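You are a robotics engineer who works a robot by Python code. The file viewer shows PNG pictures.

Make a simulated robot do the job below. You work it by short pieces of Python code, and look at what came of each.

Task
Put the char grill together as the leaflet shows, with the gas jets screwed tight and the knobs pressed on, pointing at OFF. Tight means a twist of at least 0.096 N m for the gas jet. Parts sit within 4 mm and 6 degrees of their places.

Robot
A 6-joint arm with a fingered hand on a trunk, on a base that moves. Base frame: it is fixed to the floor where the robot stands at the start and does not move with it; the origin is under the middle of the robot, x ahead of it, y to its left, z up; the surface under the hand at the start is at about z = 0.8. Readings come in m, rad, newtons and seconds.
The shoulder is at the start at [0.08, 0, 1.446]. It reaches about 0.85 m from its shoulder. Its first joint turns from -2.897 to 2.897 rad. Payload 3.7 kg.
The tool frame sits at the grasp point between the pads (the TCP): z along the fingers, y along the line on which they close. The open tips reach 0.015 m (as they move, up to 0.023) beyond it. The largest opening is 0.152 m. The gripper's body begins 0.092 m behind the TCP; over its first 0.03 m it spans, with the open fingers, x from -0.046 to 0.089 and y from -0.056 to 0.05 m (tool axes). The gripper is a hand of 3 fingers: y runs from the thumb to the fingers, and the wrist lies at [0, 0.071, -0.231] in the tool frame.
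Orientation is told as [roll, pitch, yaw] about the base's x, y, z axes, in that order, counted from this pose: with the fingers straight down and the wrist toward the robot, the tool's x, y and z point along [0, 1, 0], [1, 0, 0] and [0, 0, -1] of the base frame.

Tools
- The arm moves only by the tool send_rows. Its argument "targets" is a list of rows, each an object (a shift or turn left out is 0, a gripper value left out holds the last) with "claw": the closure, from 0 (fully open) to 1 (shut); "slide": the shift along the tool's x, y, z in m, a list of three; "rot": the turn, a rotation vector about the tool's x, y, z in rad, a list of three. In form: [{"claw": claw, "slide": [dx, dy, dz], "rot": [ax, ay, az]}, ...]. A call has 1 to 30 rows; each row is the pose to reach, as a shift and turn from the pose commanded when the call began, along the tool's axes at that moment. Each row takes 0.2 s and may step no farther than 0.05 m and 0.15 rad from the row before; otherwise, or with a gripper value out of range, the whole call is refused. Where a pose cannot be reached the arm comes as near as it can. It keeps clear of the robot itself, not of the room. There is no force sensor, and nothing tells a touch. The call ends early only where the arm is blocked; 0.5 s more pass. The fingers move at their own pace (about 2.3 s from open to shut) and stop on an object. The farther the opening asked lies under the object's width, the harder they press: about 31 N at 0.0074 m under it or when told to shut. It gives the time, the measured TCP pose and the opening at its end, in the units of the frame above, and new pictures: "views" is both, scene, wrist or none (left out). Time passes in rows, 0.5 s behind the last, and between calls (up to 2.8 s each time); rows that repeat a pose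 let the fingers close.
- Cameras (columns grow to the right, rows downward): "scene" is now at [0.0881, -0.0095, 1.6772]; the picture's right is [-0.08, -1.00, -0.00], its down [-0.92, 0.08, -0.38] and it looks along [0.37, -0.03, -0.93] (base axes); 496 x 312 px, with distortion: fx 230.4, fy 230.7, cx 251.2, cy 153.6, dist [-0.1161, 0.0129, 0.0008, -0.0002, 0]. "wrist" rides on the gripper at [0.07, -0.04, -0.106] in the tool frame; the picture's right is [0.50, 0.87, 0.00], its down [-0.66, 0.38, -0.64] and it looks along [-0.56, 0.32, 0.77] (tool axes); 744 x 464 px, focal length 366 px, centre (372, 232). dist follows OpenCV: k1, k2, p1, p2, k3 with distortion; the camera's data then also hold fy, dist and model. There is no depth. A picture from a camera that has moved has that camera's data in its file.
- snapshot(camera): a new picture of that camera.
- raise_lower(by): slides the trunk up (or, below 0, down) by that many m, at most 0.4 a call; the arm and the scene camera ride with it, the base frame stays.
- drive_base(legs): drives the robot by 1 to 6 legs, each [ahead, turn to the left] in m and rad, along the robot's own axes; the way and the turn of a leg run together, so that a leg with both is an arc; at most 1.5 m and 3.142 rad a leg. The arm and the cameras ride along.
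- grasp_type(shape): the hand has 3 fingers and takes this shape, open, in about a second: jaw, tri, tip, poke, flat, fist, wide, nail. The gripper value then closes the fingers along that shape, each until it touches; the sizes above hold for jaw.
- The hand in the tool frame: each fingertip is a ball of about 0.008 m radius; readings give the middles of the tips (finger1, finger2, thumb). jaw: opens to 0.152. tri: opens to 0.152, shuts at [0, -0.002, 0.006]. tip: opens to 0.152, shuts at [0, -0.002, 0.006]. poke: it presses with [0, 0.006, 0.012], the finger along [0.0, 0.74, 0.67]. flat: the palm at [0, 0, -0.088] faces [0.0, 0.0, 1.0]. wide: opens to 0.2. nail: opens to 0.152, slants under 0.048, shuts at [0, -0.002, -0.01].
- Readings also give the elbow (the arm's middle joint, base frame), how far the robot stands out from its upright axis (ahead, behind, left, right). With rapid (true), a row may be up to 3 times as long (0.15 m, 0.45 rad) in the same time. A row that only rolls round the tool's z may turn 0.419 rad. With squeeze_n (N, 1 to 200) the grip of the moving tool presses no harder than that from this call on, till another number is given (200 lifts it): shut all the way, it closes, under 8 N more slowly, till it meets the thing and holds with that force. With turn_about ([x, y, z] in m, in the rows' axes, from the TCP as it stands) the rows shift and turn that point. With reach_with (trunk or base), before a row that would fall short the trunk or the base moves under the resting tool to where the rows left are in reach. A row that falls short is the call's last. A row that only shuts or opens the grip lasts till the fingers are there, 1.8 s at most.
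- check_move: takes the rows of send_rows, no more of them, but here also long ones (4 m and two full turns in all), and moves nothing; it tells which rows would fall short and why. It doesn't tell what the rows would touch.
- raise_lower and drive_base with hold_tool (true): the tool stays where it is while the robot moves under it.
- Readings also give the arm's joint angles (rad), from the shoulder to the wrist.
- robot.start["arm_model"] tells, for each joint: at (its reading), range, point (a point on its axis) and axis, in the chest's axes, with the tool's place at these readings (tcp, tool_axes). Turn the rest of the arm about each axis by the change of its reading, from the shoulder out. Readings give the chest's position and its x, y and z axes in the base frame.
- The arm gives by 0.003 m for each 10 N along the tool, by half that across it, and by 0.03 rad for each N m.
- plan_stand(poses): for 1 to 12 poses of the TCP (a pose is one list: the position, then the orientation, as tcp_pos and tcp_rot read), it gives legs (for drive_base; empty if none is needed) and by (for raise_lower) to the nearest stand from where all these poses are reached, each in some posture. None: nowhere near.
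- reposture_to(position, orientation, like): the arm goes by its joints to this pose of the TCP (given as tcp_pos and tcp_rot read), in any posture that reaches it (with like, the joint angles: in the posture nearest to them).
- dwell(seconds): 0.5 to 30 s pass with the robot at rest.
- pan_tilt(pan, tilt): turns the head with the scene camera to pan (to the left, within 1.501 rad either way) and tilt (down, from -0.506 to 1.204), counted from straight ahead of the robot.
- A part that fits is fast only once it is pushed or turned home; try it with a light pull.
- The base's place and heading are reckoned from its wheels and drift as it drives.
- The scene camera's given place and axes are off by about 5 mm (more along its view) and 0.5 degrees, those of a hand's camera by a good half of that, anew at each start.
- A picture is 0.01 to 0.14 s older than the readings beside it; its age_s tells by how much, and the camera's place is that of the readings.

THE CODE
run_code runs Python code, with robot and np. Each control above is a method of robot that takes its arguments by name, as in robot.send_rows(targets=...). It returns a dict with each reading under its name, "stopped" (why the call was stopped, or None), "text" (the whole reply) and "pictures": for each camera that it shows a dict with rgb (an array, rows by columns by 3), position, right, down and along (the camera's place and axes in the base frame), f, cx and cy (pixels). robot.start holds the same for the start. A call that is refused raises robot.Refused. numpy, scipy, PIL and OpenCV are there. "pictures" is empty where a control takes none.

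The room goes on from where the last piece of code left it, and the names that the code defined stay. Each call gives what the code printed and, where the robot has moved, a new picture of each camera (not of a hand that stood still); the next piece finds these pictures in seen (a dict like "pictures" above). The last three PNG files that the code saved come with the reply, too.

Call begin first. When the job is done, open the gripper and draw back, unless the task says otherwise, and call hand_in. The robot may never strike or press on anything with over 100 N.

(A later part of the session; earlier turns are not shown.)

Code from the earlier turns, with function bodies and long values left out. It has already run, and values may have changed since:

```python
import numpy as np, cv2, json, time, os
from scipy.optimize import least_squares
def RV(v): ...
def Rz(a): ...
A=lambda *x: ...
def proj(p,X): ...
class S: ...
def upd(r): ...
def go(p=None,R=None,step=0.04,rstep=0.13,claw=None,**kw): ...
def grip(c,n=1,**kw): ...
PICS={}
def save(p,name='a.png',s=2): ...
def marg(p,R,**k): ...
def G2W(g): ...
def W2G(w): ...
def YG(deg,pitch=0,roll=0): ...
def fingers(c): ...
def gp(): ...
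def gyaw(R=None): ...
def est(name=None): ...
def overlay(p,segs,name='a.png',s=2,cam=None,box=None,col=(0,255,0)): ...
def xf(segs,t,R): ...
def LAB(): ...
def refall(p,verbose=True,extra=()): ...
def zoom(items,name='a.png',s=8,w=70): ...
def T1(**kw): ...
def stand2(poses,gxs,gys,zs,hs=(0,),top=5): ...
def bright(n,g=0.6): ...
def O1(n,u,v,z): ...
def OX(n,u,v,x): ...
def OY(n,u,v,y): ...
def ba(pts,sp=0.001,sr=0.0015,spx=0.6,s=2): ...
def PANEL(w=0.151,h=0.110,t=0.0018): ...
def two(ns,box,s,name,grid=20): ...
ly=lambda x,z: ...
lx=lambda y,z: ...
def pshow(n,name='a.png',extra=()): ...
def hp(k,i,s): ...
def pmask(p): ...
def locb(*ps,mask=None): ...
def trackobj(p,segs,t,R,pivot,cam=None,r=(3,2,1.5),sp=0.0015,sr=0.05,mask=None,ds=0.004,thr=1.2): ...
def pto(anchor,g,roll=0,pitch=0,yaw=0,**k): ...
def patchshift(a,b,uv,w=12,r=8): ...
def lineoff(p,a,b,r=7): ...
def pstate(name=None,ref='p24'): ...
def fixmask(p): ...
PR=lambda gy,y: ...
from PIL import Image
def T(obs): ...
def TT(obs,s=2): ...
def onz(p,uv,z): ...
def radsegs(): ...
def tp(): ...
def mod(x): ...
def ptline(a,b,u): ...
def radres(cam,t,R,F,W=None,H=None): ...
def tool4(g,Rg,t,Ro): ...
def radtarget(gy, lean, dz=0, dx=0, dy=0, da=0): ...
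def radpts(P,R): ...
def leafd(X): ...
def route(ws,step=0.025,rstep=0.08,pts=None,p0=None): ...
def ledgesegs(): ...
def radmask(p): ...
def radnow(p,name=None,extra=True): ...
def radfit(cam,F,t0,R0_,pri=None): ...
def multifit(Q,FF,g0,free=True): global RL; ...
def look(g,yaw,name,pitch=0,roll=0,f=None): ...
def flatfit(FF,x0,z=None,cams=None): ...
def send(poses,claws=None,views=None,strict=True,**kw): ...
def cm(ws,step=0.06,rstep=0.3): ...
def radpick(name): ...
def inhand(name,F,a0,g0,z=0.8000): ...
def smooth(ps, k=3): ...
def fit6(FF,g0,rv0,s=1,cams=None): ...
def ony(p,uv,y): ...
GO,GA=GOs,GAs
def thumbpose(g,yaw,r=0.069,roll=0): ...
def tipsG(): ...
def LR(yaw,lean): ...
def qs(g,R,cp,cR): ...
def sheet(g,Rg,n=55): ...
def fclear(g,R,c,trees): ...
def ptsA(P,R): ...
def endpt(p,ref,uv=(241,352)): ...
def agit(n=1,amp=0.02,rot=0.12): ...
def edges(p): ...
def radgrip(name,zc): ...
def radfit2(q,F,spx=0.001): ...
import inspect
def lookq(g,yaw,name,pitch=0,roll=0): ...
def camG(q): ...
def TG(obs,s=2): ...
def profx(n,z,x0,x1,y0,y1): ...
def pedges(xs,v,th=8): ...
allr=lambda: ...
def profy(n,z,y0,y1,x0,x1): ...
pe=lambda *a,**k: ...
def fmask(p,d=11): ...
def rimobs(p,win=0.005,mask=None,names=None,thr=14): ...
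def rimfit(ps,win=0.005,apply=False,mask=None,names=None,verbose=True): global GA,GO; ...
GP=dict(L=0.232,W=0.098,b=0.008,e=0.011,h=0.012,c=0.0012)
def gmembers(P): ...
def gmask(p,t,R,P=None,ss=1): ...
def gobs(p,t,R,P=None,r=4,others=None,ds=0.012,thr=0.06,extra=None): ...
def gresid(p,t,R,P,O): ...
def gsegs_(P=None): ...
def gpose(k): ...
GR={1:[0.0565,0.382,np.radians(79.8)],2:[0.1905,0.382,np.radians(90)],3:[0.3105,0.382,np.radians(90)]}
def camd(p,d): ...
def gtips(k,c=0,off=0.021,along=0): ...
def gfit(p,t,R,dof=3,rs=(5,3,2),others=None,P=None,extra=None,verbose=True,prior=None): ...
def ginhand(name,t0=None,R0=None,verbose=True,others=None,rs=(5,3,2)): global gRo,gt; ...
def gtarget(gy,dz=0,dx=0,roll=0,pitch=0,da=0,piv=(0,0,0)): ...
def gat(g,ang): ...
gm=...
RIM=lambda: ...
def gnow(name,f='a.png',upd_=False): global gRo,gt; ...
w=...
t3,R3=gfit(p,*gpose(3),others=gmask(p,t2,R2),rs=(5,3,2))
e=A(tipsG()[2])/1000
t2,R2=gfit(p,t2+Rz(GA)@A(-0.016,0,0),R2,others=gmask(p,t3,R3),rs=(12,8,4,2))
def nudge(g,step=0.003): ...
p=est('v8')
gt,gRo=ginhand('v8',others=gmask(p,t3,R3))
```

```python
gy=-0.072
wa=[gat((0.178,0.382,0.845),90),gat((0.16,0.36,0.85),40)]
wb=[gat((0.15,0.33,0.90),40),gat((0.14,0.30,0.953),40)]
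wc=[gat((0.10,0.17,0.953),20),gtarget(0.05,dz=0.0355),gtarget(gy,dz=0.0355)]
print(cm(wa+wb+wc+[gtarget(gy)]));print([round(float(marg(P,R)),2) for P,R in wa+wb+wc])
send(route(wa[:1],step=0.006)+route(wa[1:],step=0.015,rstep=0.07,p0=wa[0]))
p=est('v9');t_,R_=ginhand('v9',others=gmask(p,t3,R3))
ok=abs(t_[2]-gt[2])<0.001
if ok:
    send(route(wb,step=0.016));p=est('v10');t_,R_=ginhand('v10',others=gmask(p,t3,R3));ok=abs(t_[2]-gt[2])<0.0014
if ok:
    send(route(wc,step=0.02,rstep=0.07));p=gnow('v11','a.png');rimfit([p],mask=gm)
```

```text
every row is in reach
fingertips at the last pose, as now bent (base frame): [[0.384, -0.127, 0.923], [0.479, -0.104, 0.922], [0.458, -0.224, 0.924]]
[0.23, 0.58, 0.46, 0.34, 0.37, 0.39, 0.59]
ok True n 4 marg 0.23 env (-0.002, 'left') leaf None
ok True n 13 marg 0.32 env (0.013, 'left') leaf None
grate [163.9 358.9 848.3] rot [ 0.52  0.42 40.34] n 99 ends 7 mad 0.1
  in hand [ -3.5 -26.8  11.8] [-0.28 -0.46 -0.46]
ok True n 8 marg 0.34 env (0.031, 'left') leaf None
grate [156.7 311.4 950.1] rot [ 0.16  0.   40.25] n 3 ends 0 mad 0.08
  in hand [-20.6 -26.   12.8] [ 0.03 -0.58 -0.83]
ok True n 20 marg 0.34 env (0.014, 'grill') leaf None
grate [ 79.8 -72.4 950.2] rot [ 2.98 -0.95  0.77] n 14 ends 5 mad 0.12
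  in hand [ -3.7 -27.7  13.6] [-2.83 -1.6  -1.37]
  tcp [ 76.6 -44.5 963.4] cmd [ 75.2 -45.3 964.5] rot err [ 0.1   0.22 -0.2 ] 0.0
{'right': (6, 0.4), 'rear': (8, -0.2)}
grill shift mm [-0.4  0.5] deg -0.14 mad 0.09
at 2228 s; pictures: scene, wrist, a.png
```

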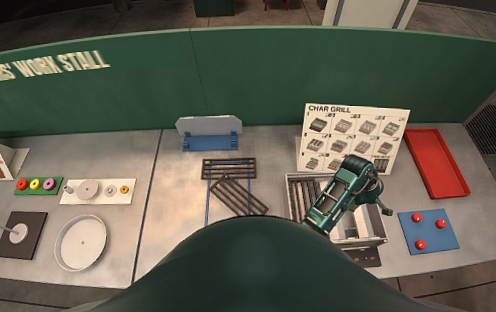

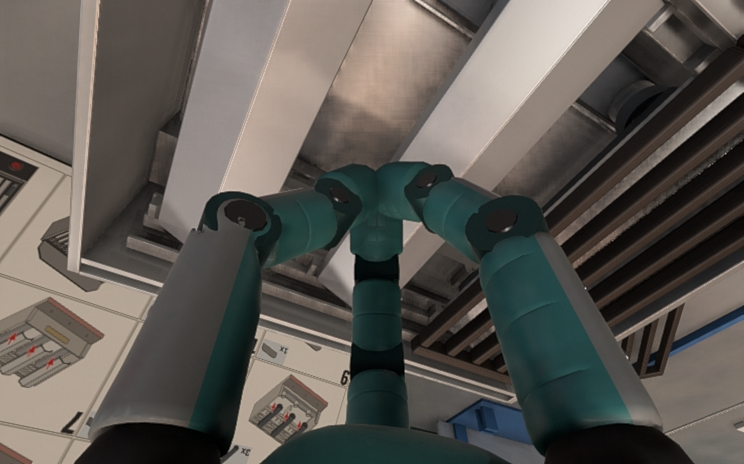

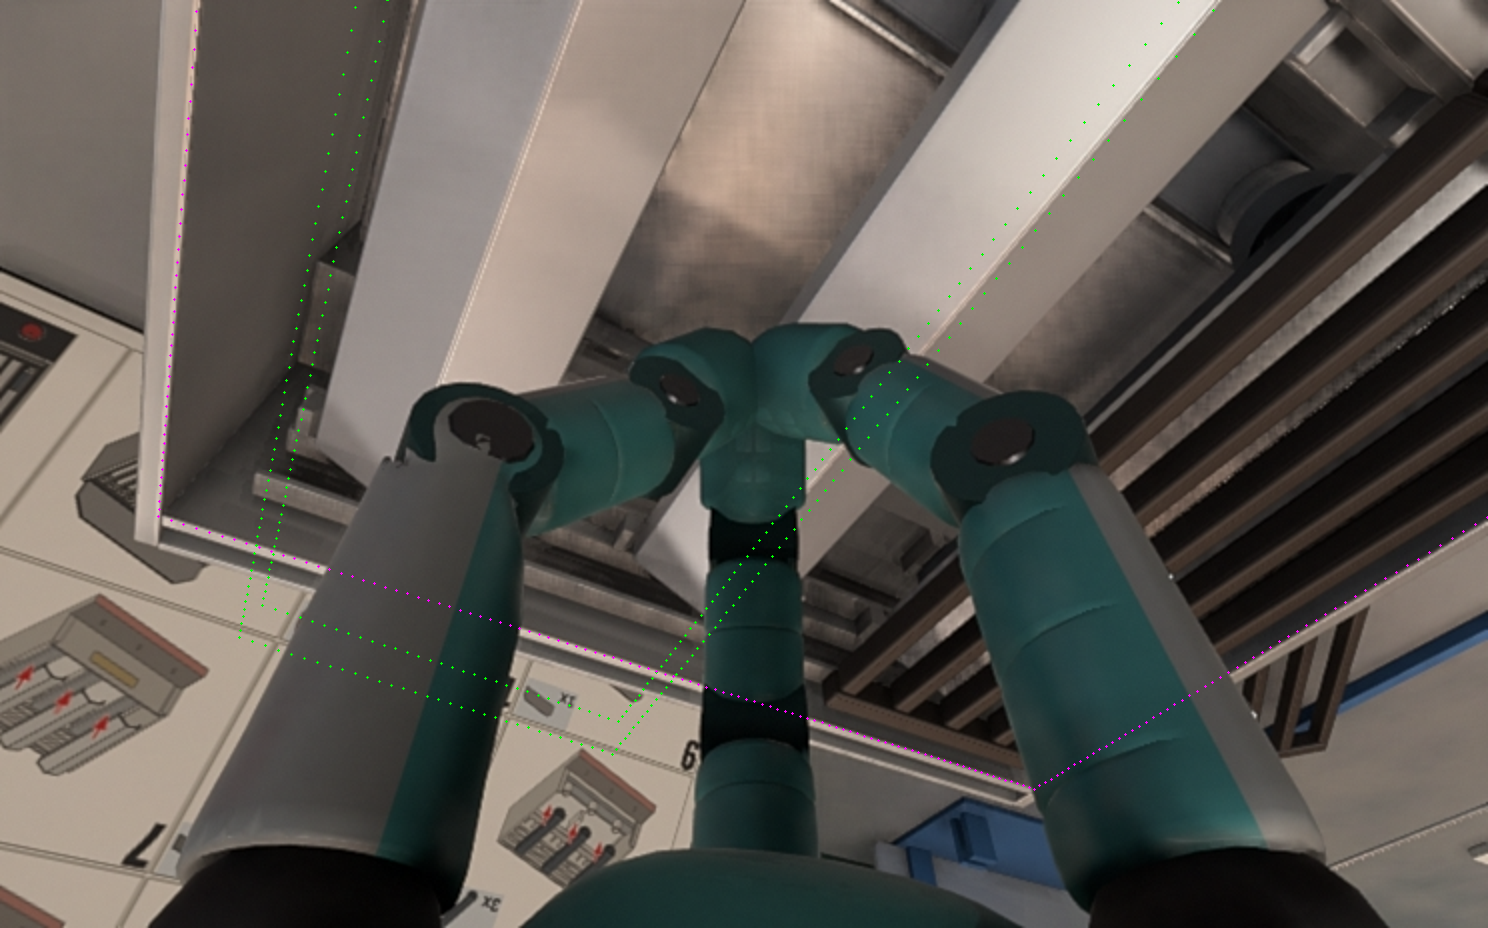

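```python
save(PICS['v9'],'a.png',2);save(PICS['v10'],'b.png',2)
def cropb(n,box,s): return Image.fromarray((np.clip((PICS[n]['rgb']/255.)**0.6,0,1)*255).astype(np.uint8)).crop(box).resize(((box[2]-box[0])*s,(box[3]-box[1])*s),Image.BICUBIC)
ims=[[np.array(cropb(n,b,4)) for n in('u4','u13','v8','v9')] for b in((80,40,195,150),(480,70,595,180),(320,260,435,370))]
Image.fromarray(np.vstack([np.hstack(r) for r in ims])).save('c.png')
```

```text
at 2228 s; pictures: a.png, b.png, c.png
```

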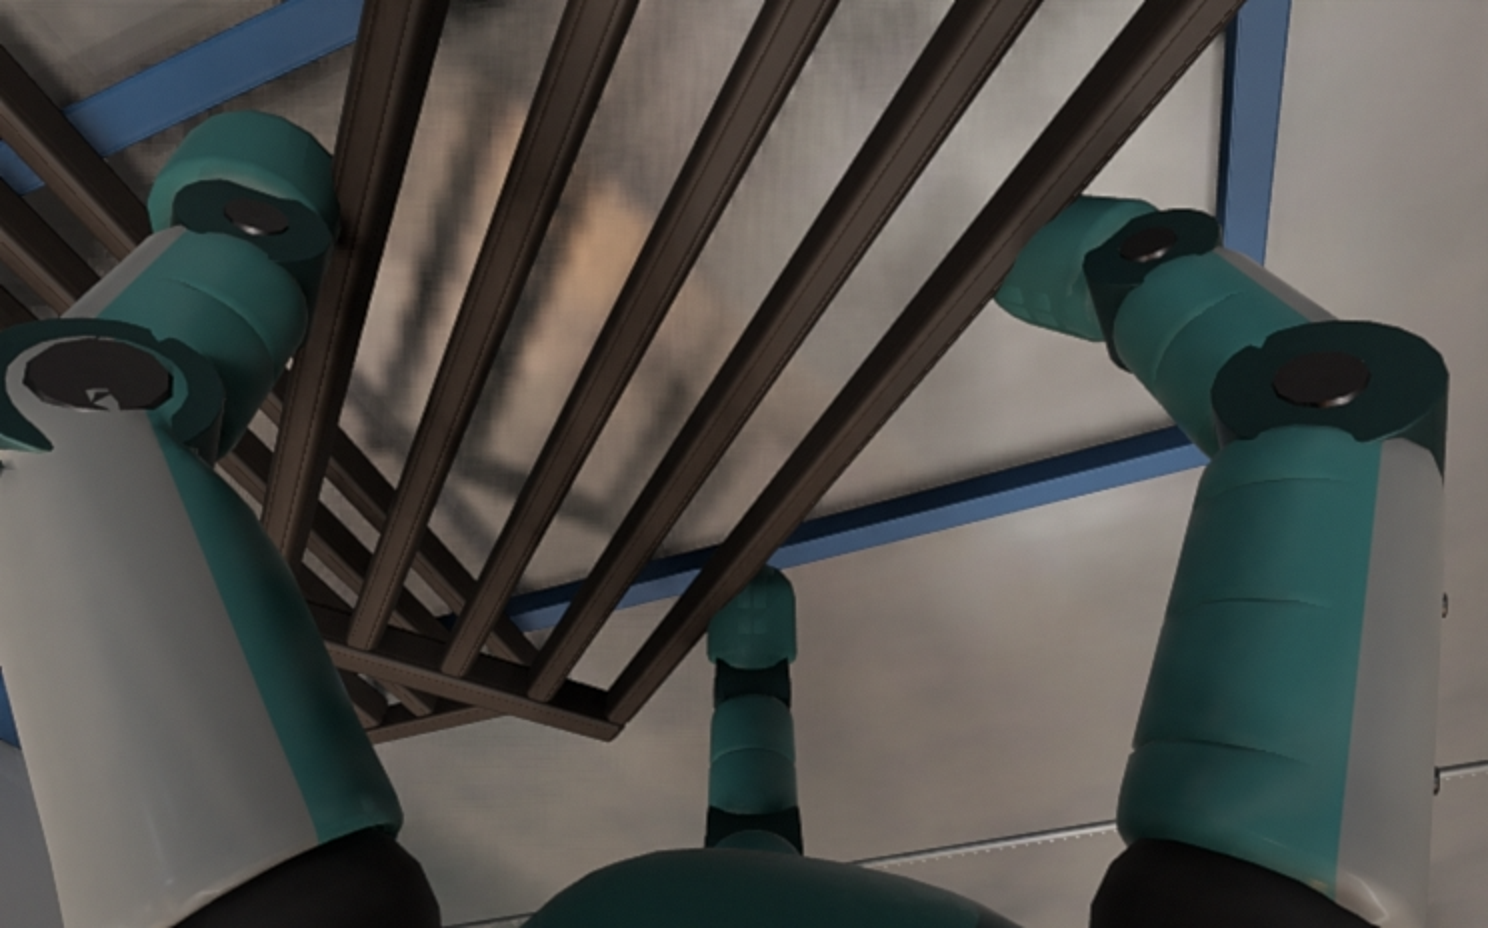

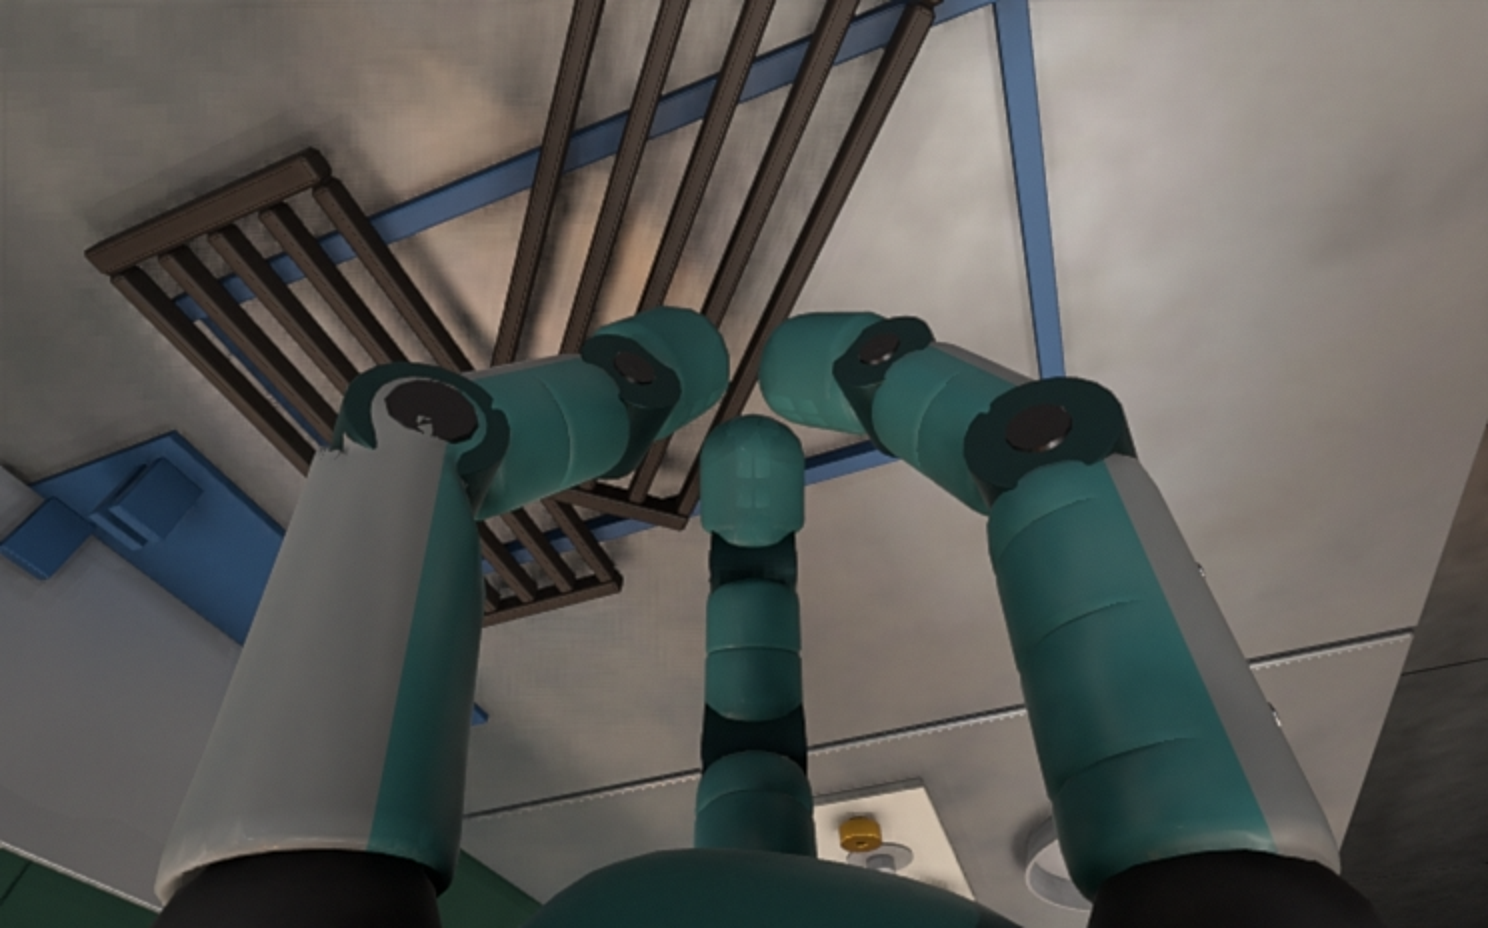

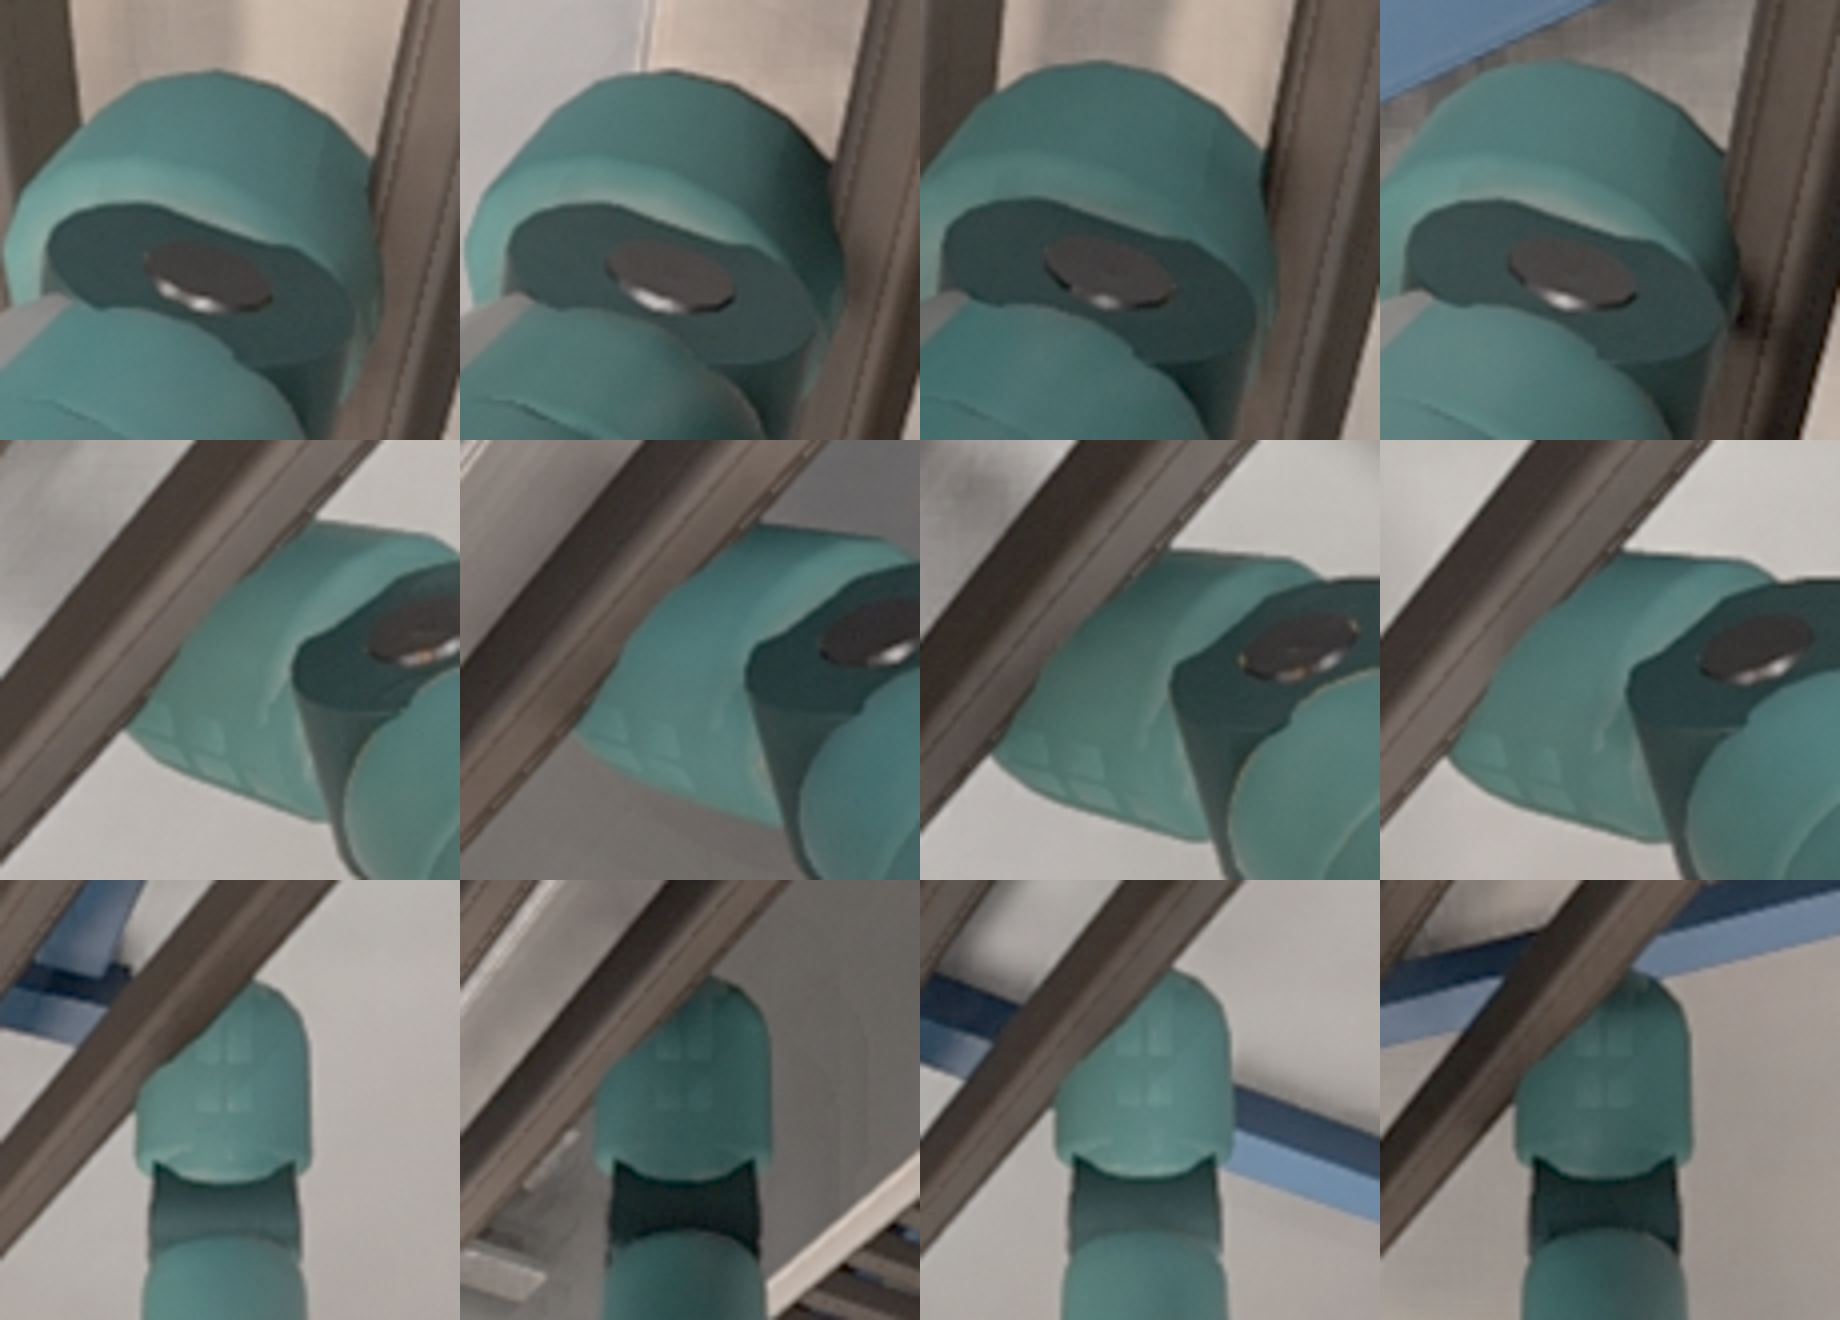

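```python
grip(0.0,n=1,squeeze_n=200)
w=[(G2W((0.078,0.08,0.975)),YG(100)),(G2W((0.10,0.2,0.975)),YG(120)),(G2W((0.13,0.30,0.96)),YG(135))]
send(route(w,step=0.04,rstep=0.12))
p=est('w1');save(p,'a.png',2)
p=look((0.16,0.36,0.92),150,'w2');save(p,'b.png',2)
```

```text
ok True n 11 marg 0.42 env (0.016, 'grill') leaf None
ok True n 3 marg 0.52 env (0.077, 'left') leaf None
at 2233 s; pictures: scene, wrist, a.png, b.png
```

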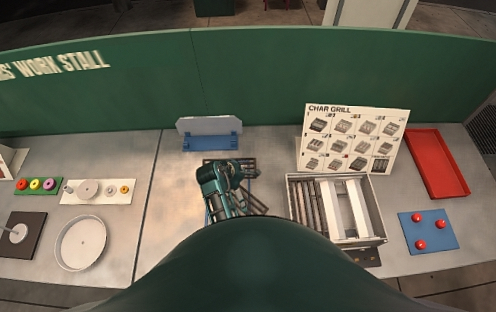

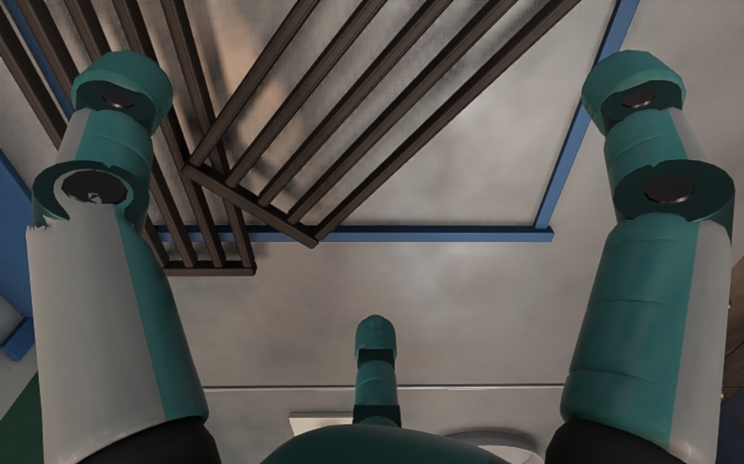

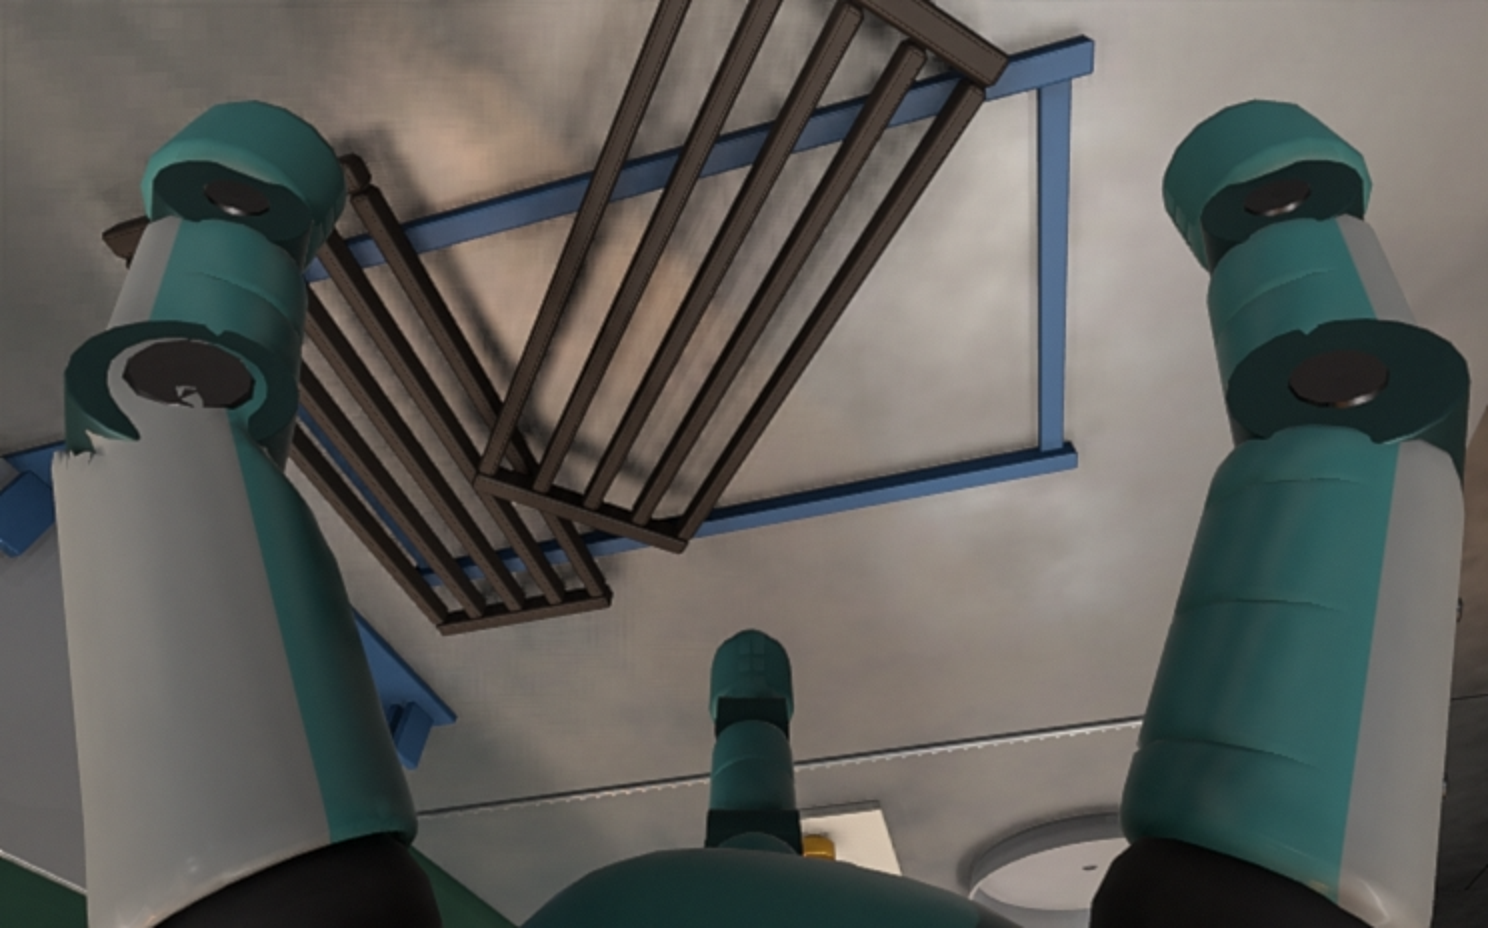

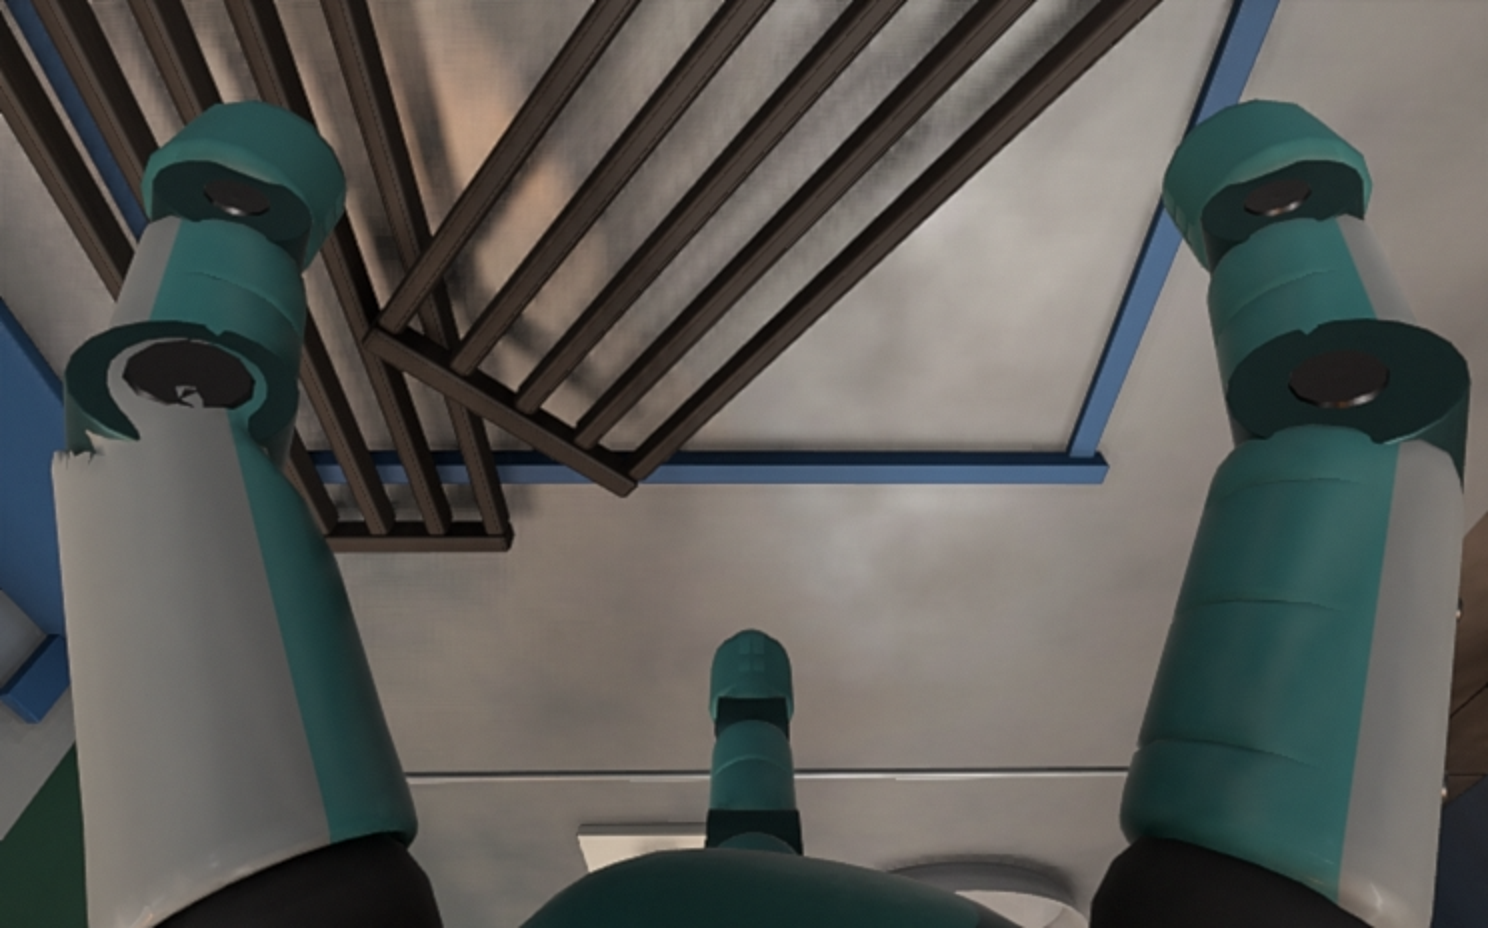

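```python
def gcorn(p,obs,g0,a0):
    L,W,h=GP['L'],GP['W'],GP['h']
    f=lambda x:np.r_[np.concatenate([proj(p,G2W(x[:3])+Rz(GA+x[5])@RV((x[3],x[4],0))@A(sx*(L/2-0.001),sy*(W/2-0.001),h))-A(uv)/2 for sx,sy,uv in obs]),(x[2]-g0[2])/0.002,x[3:5]/0.05]
    x=least_squares(f,np.r_[g0,0,0,np.radians(a0)],x_scale=0.001).x
    return G2W(x[:3]),Rz(GA+x[5])@RV((x[3],x[4],0))
p=PICS['w1']
t2,R2=gcorn(p,[(1,1,(682,552)),(1,-1,(475,490)),(-1,1,(1006,62))],(0.16,0.345,0.815),40)
oth=gmask(p,t3,R3)
t2,R2=gfit(p,t2,R2,dof=6,others=oth,rs=(6,4,3,2))
p=PICS['w2'];t2b,R2b=gfit(p,t2,R2,dof=6,others=gmask(p,t3,R3),rs=(4,3,2))
t3,R3=gfit(PICS['w1'],t3,R3,others=gmask(PICS['w1'],t2,R2))
print([(W2G(t2+R2@A(sx*GP['L']/2,sy*GP['W']/2,0))*1000).round(1).tolist() for sx in(-1,1) for sy in(-1,1)])
overlay(PICS['w1'],xf(gsegs_(),t2,R2)+xf(gsegs_(),t3,R3),'a.png',2)
for n,uvs in {'w1':[(1093,45),(1093,72),(700,150),(1076,466),(760,520),(1076,452)]}.items():
    print(n,[(onz(PICS[n],A(uv)/2,0.8102)*1000).round()[:2].tolist() for uv in uvs])
```

```text
grate [165.  341.8 817.4] rot [-2.33 -2.29 46.84] n 163 ends 13 mad 0.1
grate [164.9 342.3 816.5] rot [-2.18 -2.37 46.87] n 128 ends 10 mad 0.11
grate [310.2 381.4 810.2] rot [ 0.    0.   89.53] n 77 ends 20 mad 0.11
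[[120.4, 221.1, 814.7], [47.5, 289.6, 810.7], [282.5, 394.0, 824.2], [209.7, 462.5, 820.1]]
w1 [[20.0, 295.0], [20.0, 303.0], [147.0, 293.0], [22.0, 473.0], [171.0, 468.0], [22.0, 464.0]]
at 2233 s; pictures: a.png
```

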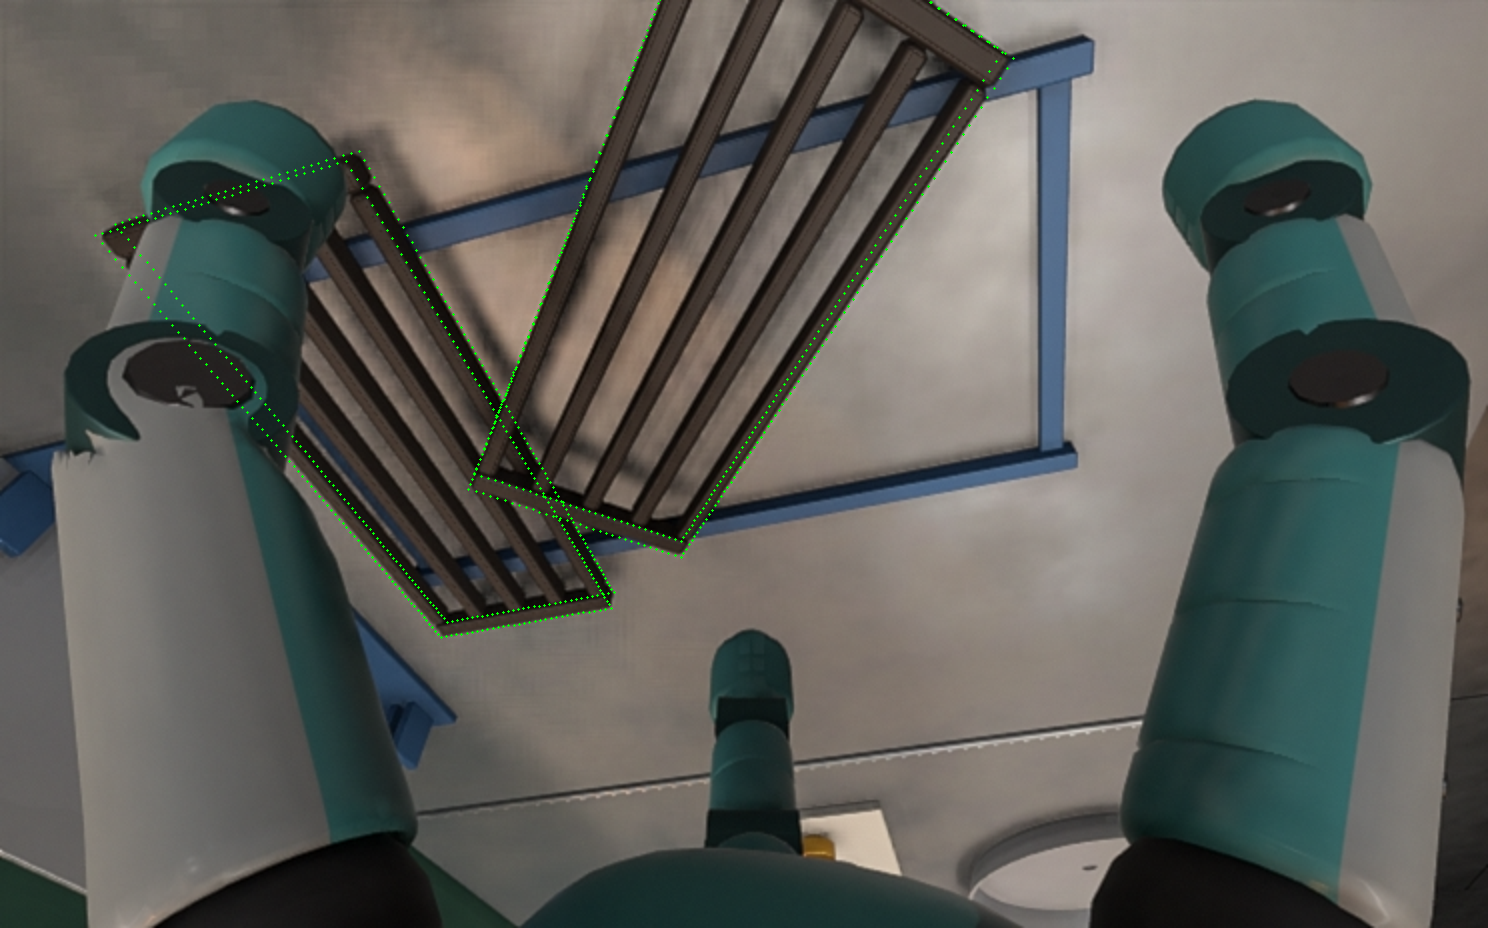

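```python
Rn=A([[-1,0,0],[0,1,0],[0,0,-1.]])
print(gRo.round(2))
def toolfor(t,R,gt_,Ro): 
    Rt=R@Ro.T;return t-Rt@gt_,Rt
Pg,Rg_=toolfor((t2+t2b)/2,R2,A(0,-0.023,0.0068),Rn);print(W2G(Pg),gyaw(Rg_))
up=-Rg_[:,2]
w=[(Pg+up*0.06,Rg_),(Pg+up*0.03,Rg_)];print(cm(w+[(Pg,Rg_)]))
send(route(w,step=0.02));p=est('w3')
t2,R2=gfit(p,t2,R2,dof=6,others=gmask(p,t3,R3),rs=(6,4,3,2));print(tipsG(),gp(),W2G(S.pc))
print('rel',(p['tR'].T@(t2-p['tp'])*1000).round(1))
overlay(p,xf(gsegs_(),t2,R2),'a.png',2)
```

```text
[[-1.    0.01  0.01]
 [ 0.01  1.    0.  ]
 [-0.01  0.   -1.  ]]
[0.1478 0.3578 0.8228] 136.7436817224115
every row is in reach
fingertips at the last pose, as now bent (base frame): [[0.337, 0.222, 0.811], [0.408, 0.35, 0.816], [0.483, 0.225, 0.817]]
ok True n 5 marg 0.67 env (0.005, 'left') leaf None
grate [165.2 342.4 815.4] rot [-2.3  -2.16 46.95] n 128 ends 10 mad 0.1
[[68.4, 332.7, 839.9], [167.9, 439.0, 845.2], [211.1, 299.8, 846.1]] [149.2 357.2 849.9] [0.1461 0.3578 0.8528]
rel [  1.  -19.6  36.3]
at 2234 s; pictures: scene, wrist, a.png
```

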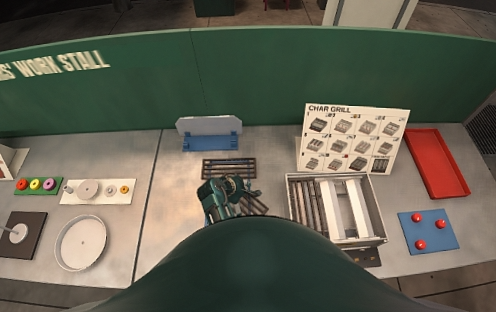

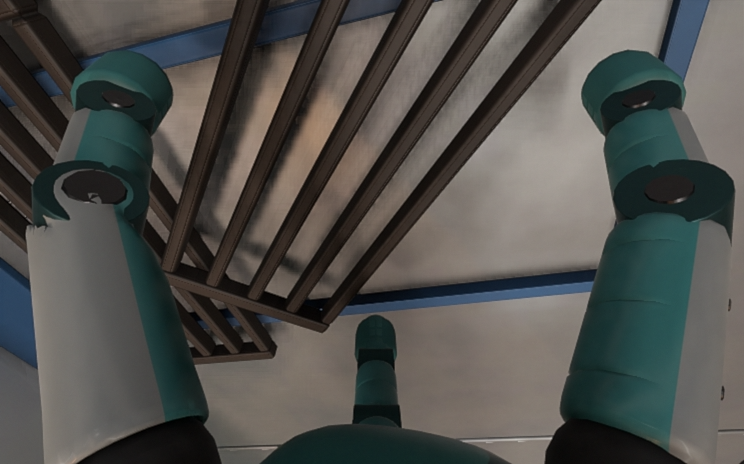

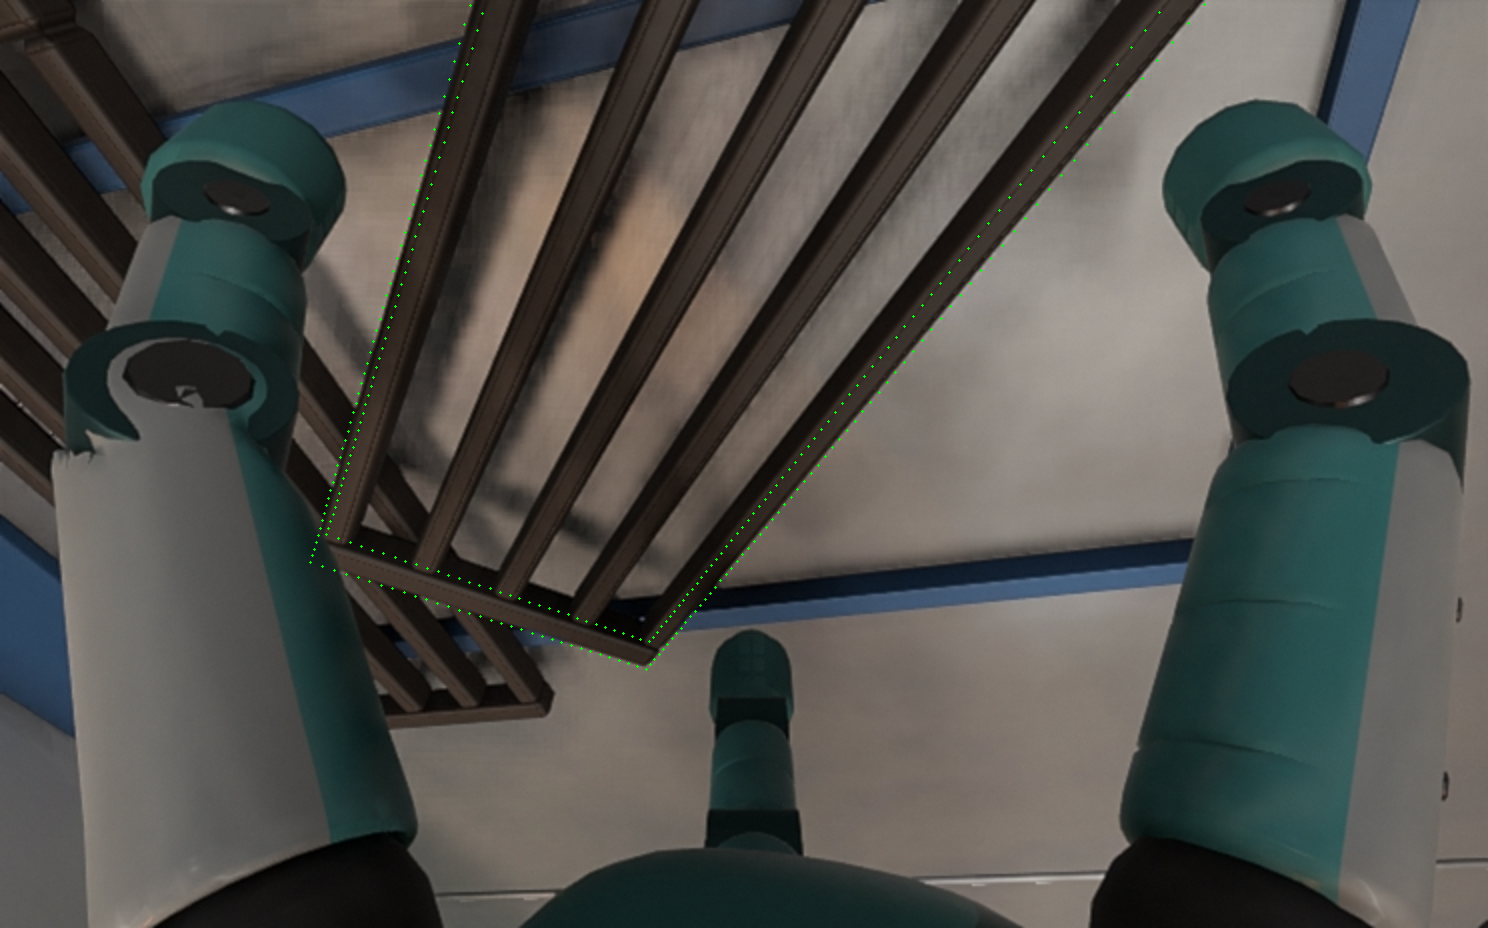

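```python
rel=p['tR'].T@(t2-p['tp']);d=rel-A(0,-0.023,0.0068)
go(S.pc+p['tR']@A(d[0],d[1],0.01),step=0.005);go(S.pc+p['tR']@A(0,0,d[2]-0.01),step=0.004)
p=est('w4');t2,R2=gfit(p,t2,R2,dof=6,others=gmask(p,t3,R3),rs=(6,4,3,2));print(tipsG(),gp(),W2G(S.pc),tp())
rel=p['tR'].T@(t2-p['tp']);print('rel',(rel*1000).round(1))
overlay(p,xf(gsegs_(),t2,R2),'a.png',2)
```

```text
grate [165.4 342.2 816.4] rot [-2.29 -2.23 46.94] n 108 ends 8 mad 0.09
[[65.9, 335.2, 811.9], [165.3, 441.5, 817.2], [209.9, 301.3, 819.1]] [146.6 359.7 821.9] [0.1445 0.3594 0.8232] ([[73.4, 42.5, 5.8], [-72.3, 42.4, 5.6], [-0.4, -85.9, 6.1]], 152.0)
rel [ -0.  -24.8   6.6]
at 2237 s; pictures: scene, wrist, a.png
```

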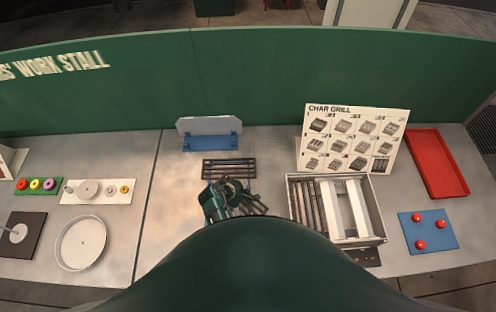

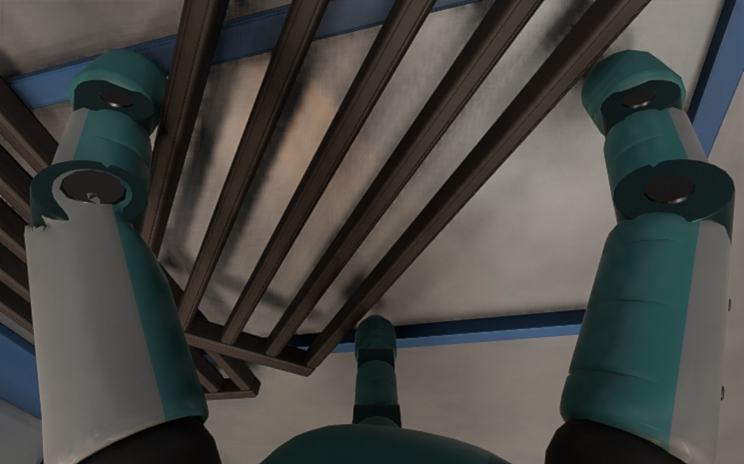

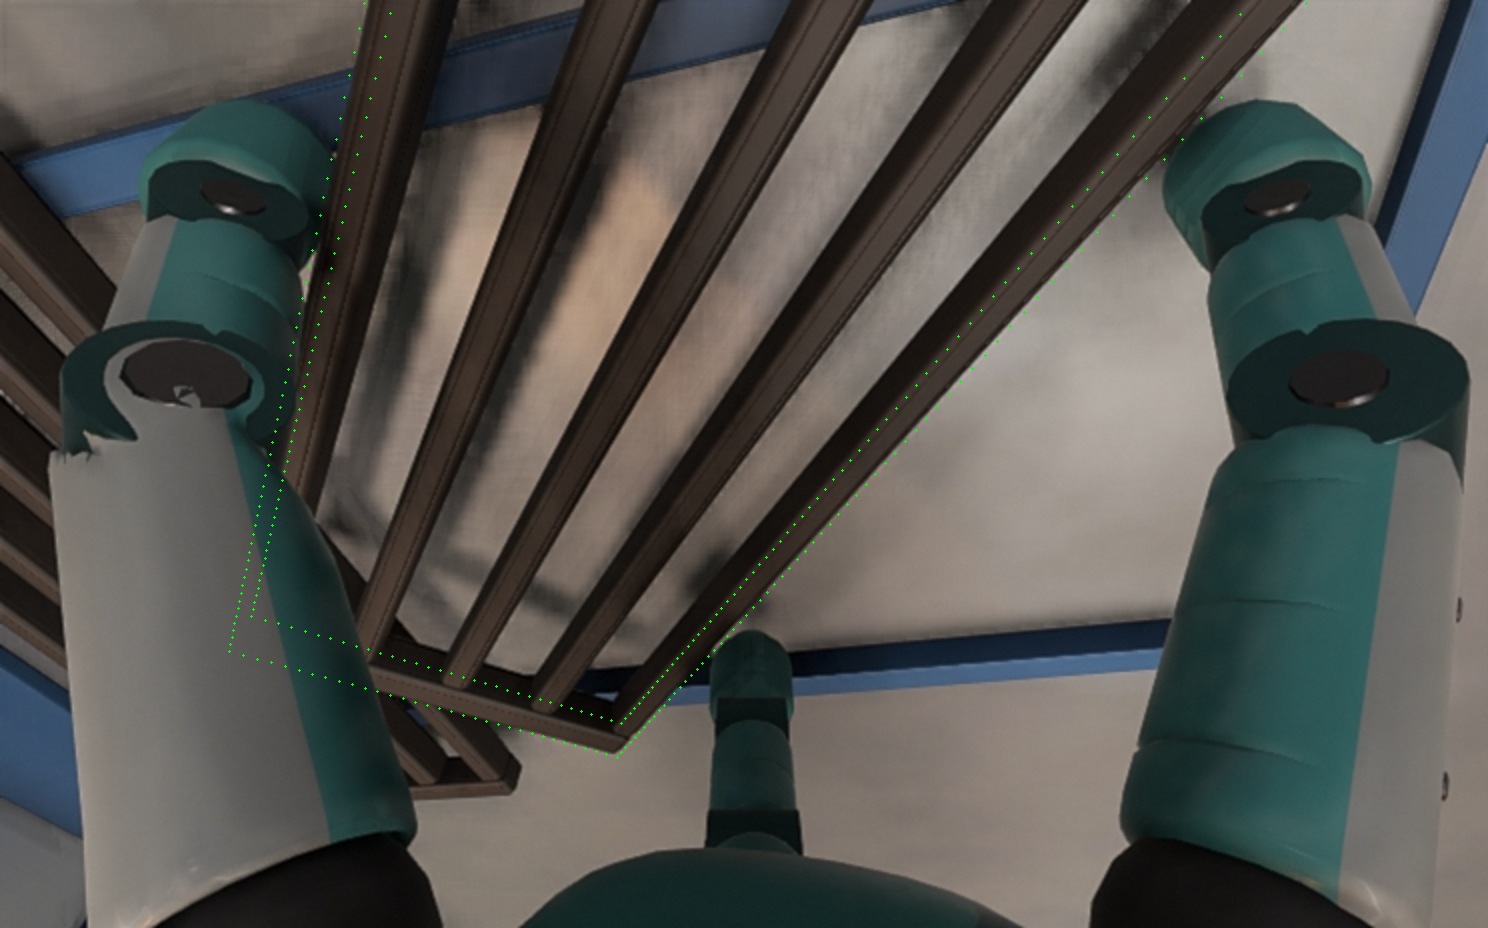

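```python
def held(name,ref=None,tol=0.0012,others=None):
    p=est(name);t_,R_=ginhand(name,others=others,verbose=False)
    O=gobs(p,p['tp']+p['tR']@t_,p['tR']@R_,r=2,others=others);o=tp()
    e=[t_[2]+(R_@A(x,y,0))[2] for x,y in((0,-0.05),(-0.05,0.05),(0.05,0.05))]
    ok=len(O)>40 and o[1]>80 and (ref is None or abs(t_[2]-ref[2])<tol)
    print(name,'held' if ok else 'NOT OK','n',len(O),(t_*1000).round(1),'edge z',(A(e)*1000).round(1),o)
    return ok
gt,gRo=rel,p['tR'].T@R2
grip(1.0,n=1,squeeze_n=12);upd(robot.dwell(seconds=1.0));print(tp())
grip(1.0,n=1,squeeze_n=22);upd(robot.dwell(seconds=1.0));print(tp(),gp())
p=est('w5');gt,gRo=ginhand('w5',others=gmask(p,t3,R3),rs=(8,5,3,2))
go(S.pc+A(0,0,0.010),step=0.003)
o3=lambda: gmask(PICS['cur'],t3,R3)
est('cur')
if held('w6',gt,others=o3()):
    p0=S.pc.copy()
    send([(p0+A(0,0,z),S.Rc) for z in(0.02,0.0,0.02,0.0,0.025,0.0,0.025,0.0)])
    est('cur');held('w7b',gt,others=o3())
```

```text
([[50.2, 29.2, 5.9], [-50.0, 29.2, 7.1], [0.2, -84.5, 4.6]], 115.8)
([[45.1, 26.2, 5.7], [-47.0, 27.0, 5.2], [-0.2, -86.2, 3.9]], 106.5) [145.6 359.4 822.6]
grate [160.4 337.  812.5] rot [-2.89 -6.51 45.54] n 52 ends 9 mad 0.28
  in hand [  6.8 -25.6  10.8] [ 1.06 -4.42  1.55]
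w6 NOT OK n 37 [  9.2 -25.6  12.7] edge z [16.8 12.2  4.9] ([[31.8, 18.8, 3.1], [-36.9, 20.7, 4.7], [-0.1, -67.7, 8.1]], 92.1)
at 2243 s; pictures: scene, wrist
```

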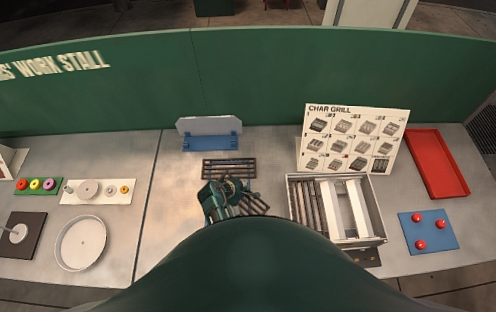

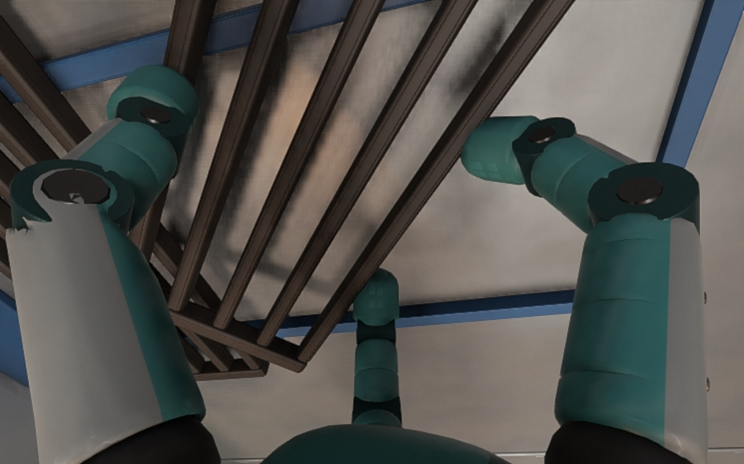

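```python
go(S.pc+A(0,0,0.003),step=0.003)
grip(0.0,n=2,squeeze_n=200);go(S.pc+A(0,0,0.02),step=0.008);p=est('w8');print(tp())
save(PICS['w5'],'a.png',2)
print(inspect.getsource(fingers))
try:
    t2,R2=gfit(p,t2+Rz(GA)@A(0.003,-0.003,0),R2,dof=6,others=gmask(p,t3,R3),rs=(10,6,4,3,2))
except Exception as e: print(e)
overlay(p,xf(gsegs_(),t2,R2),'b.png',2)
```

```text
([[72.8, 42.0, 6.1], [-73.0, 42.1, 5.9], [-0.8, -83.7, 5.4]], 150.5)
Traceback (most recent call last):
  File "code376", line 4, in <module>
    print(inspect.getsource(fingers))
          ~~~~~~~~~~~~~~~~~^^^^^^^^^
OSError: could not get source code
at 2247 s; pictures: scene, wrist, a.png
```

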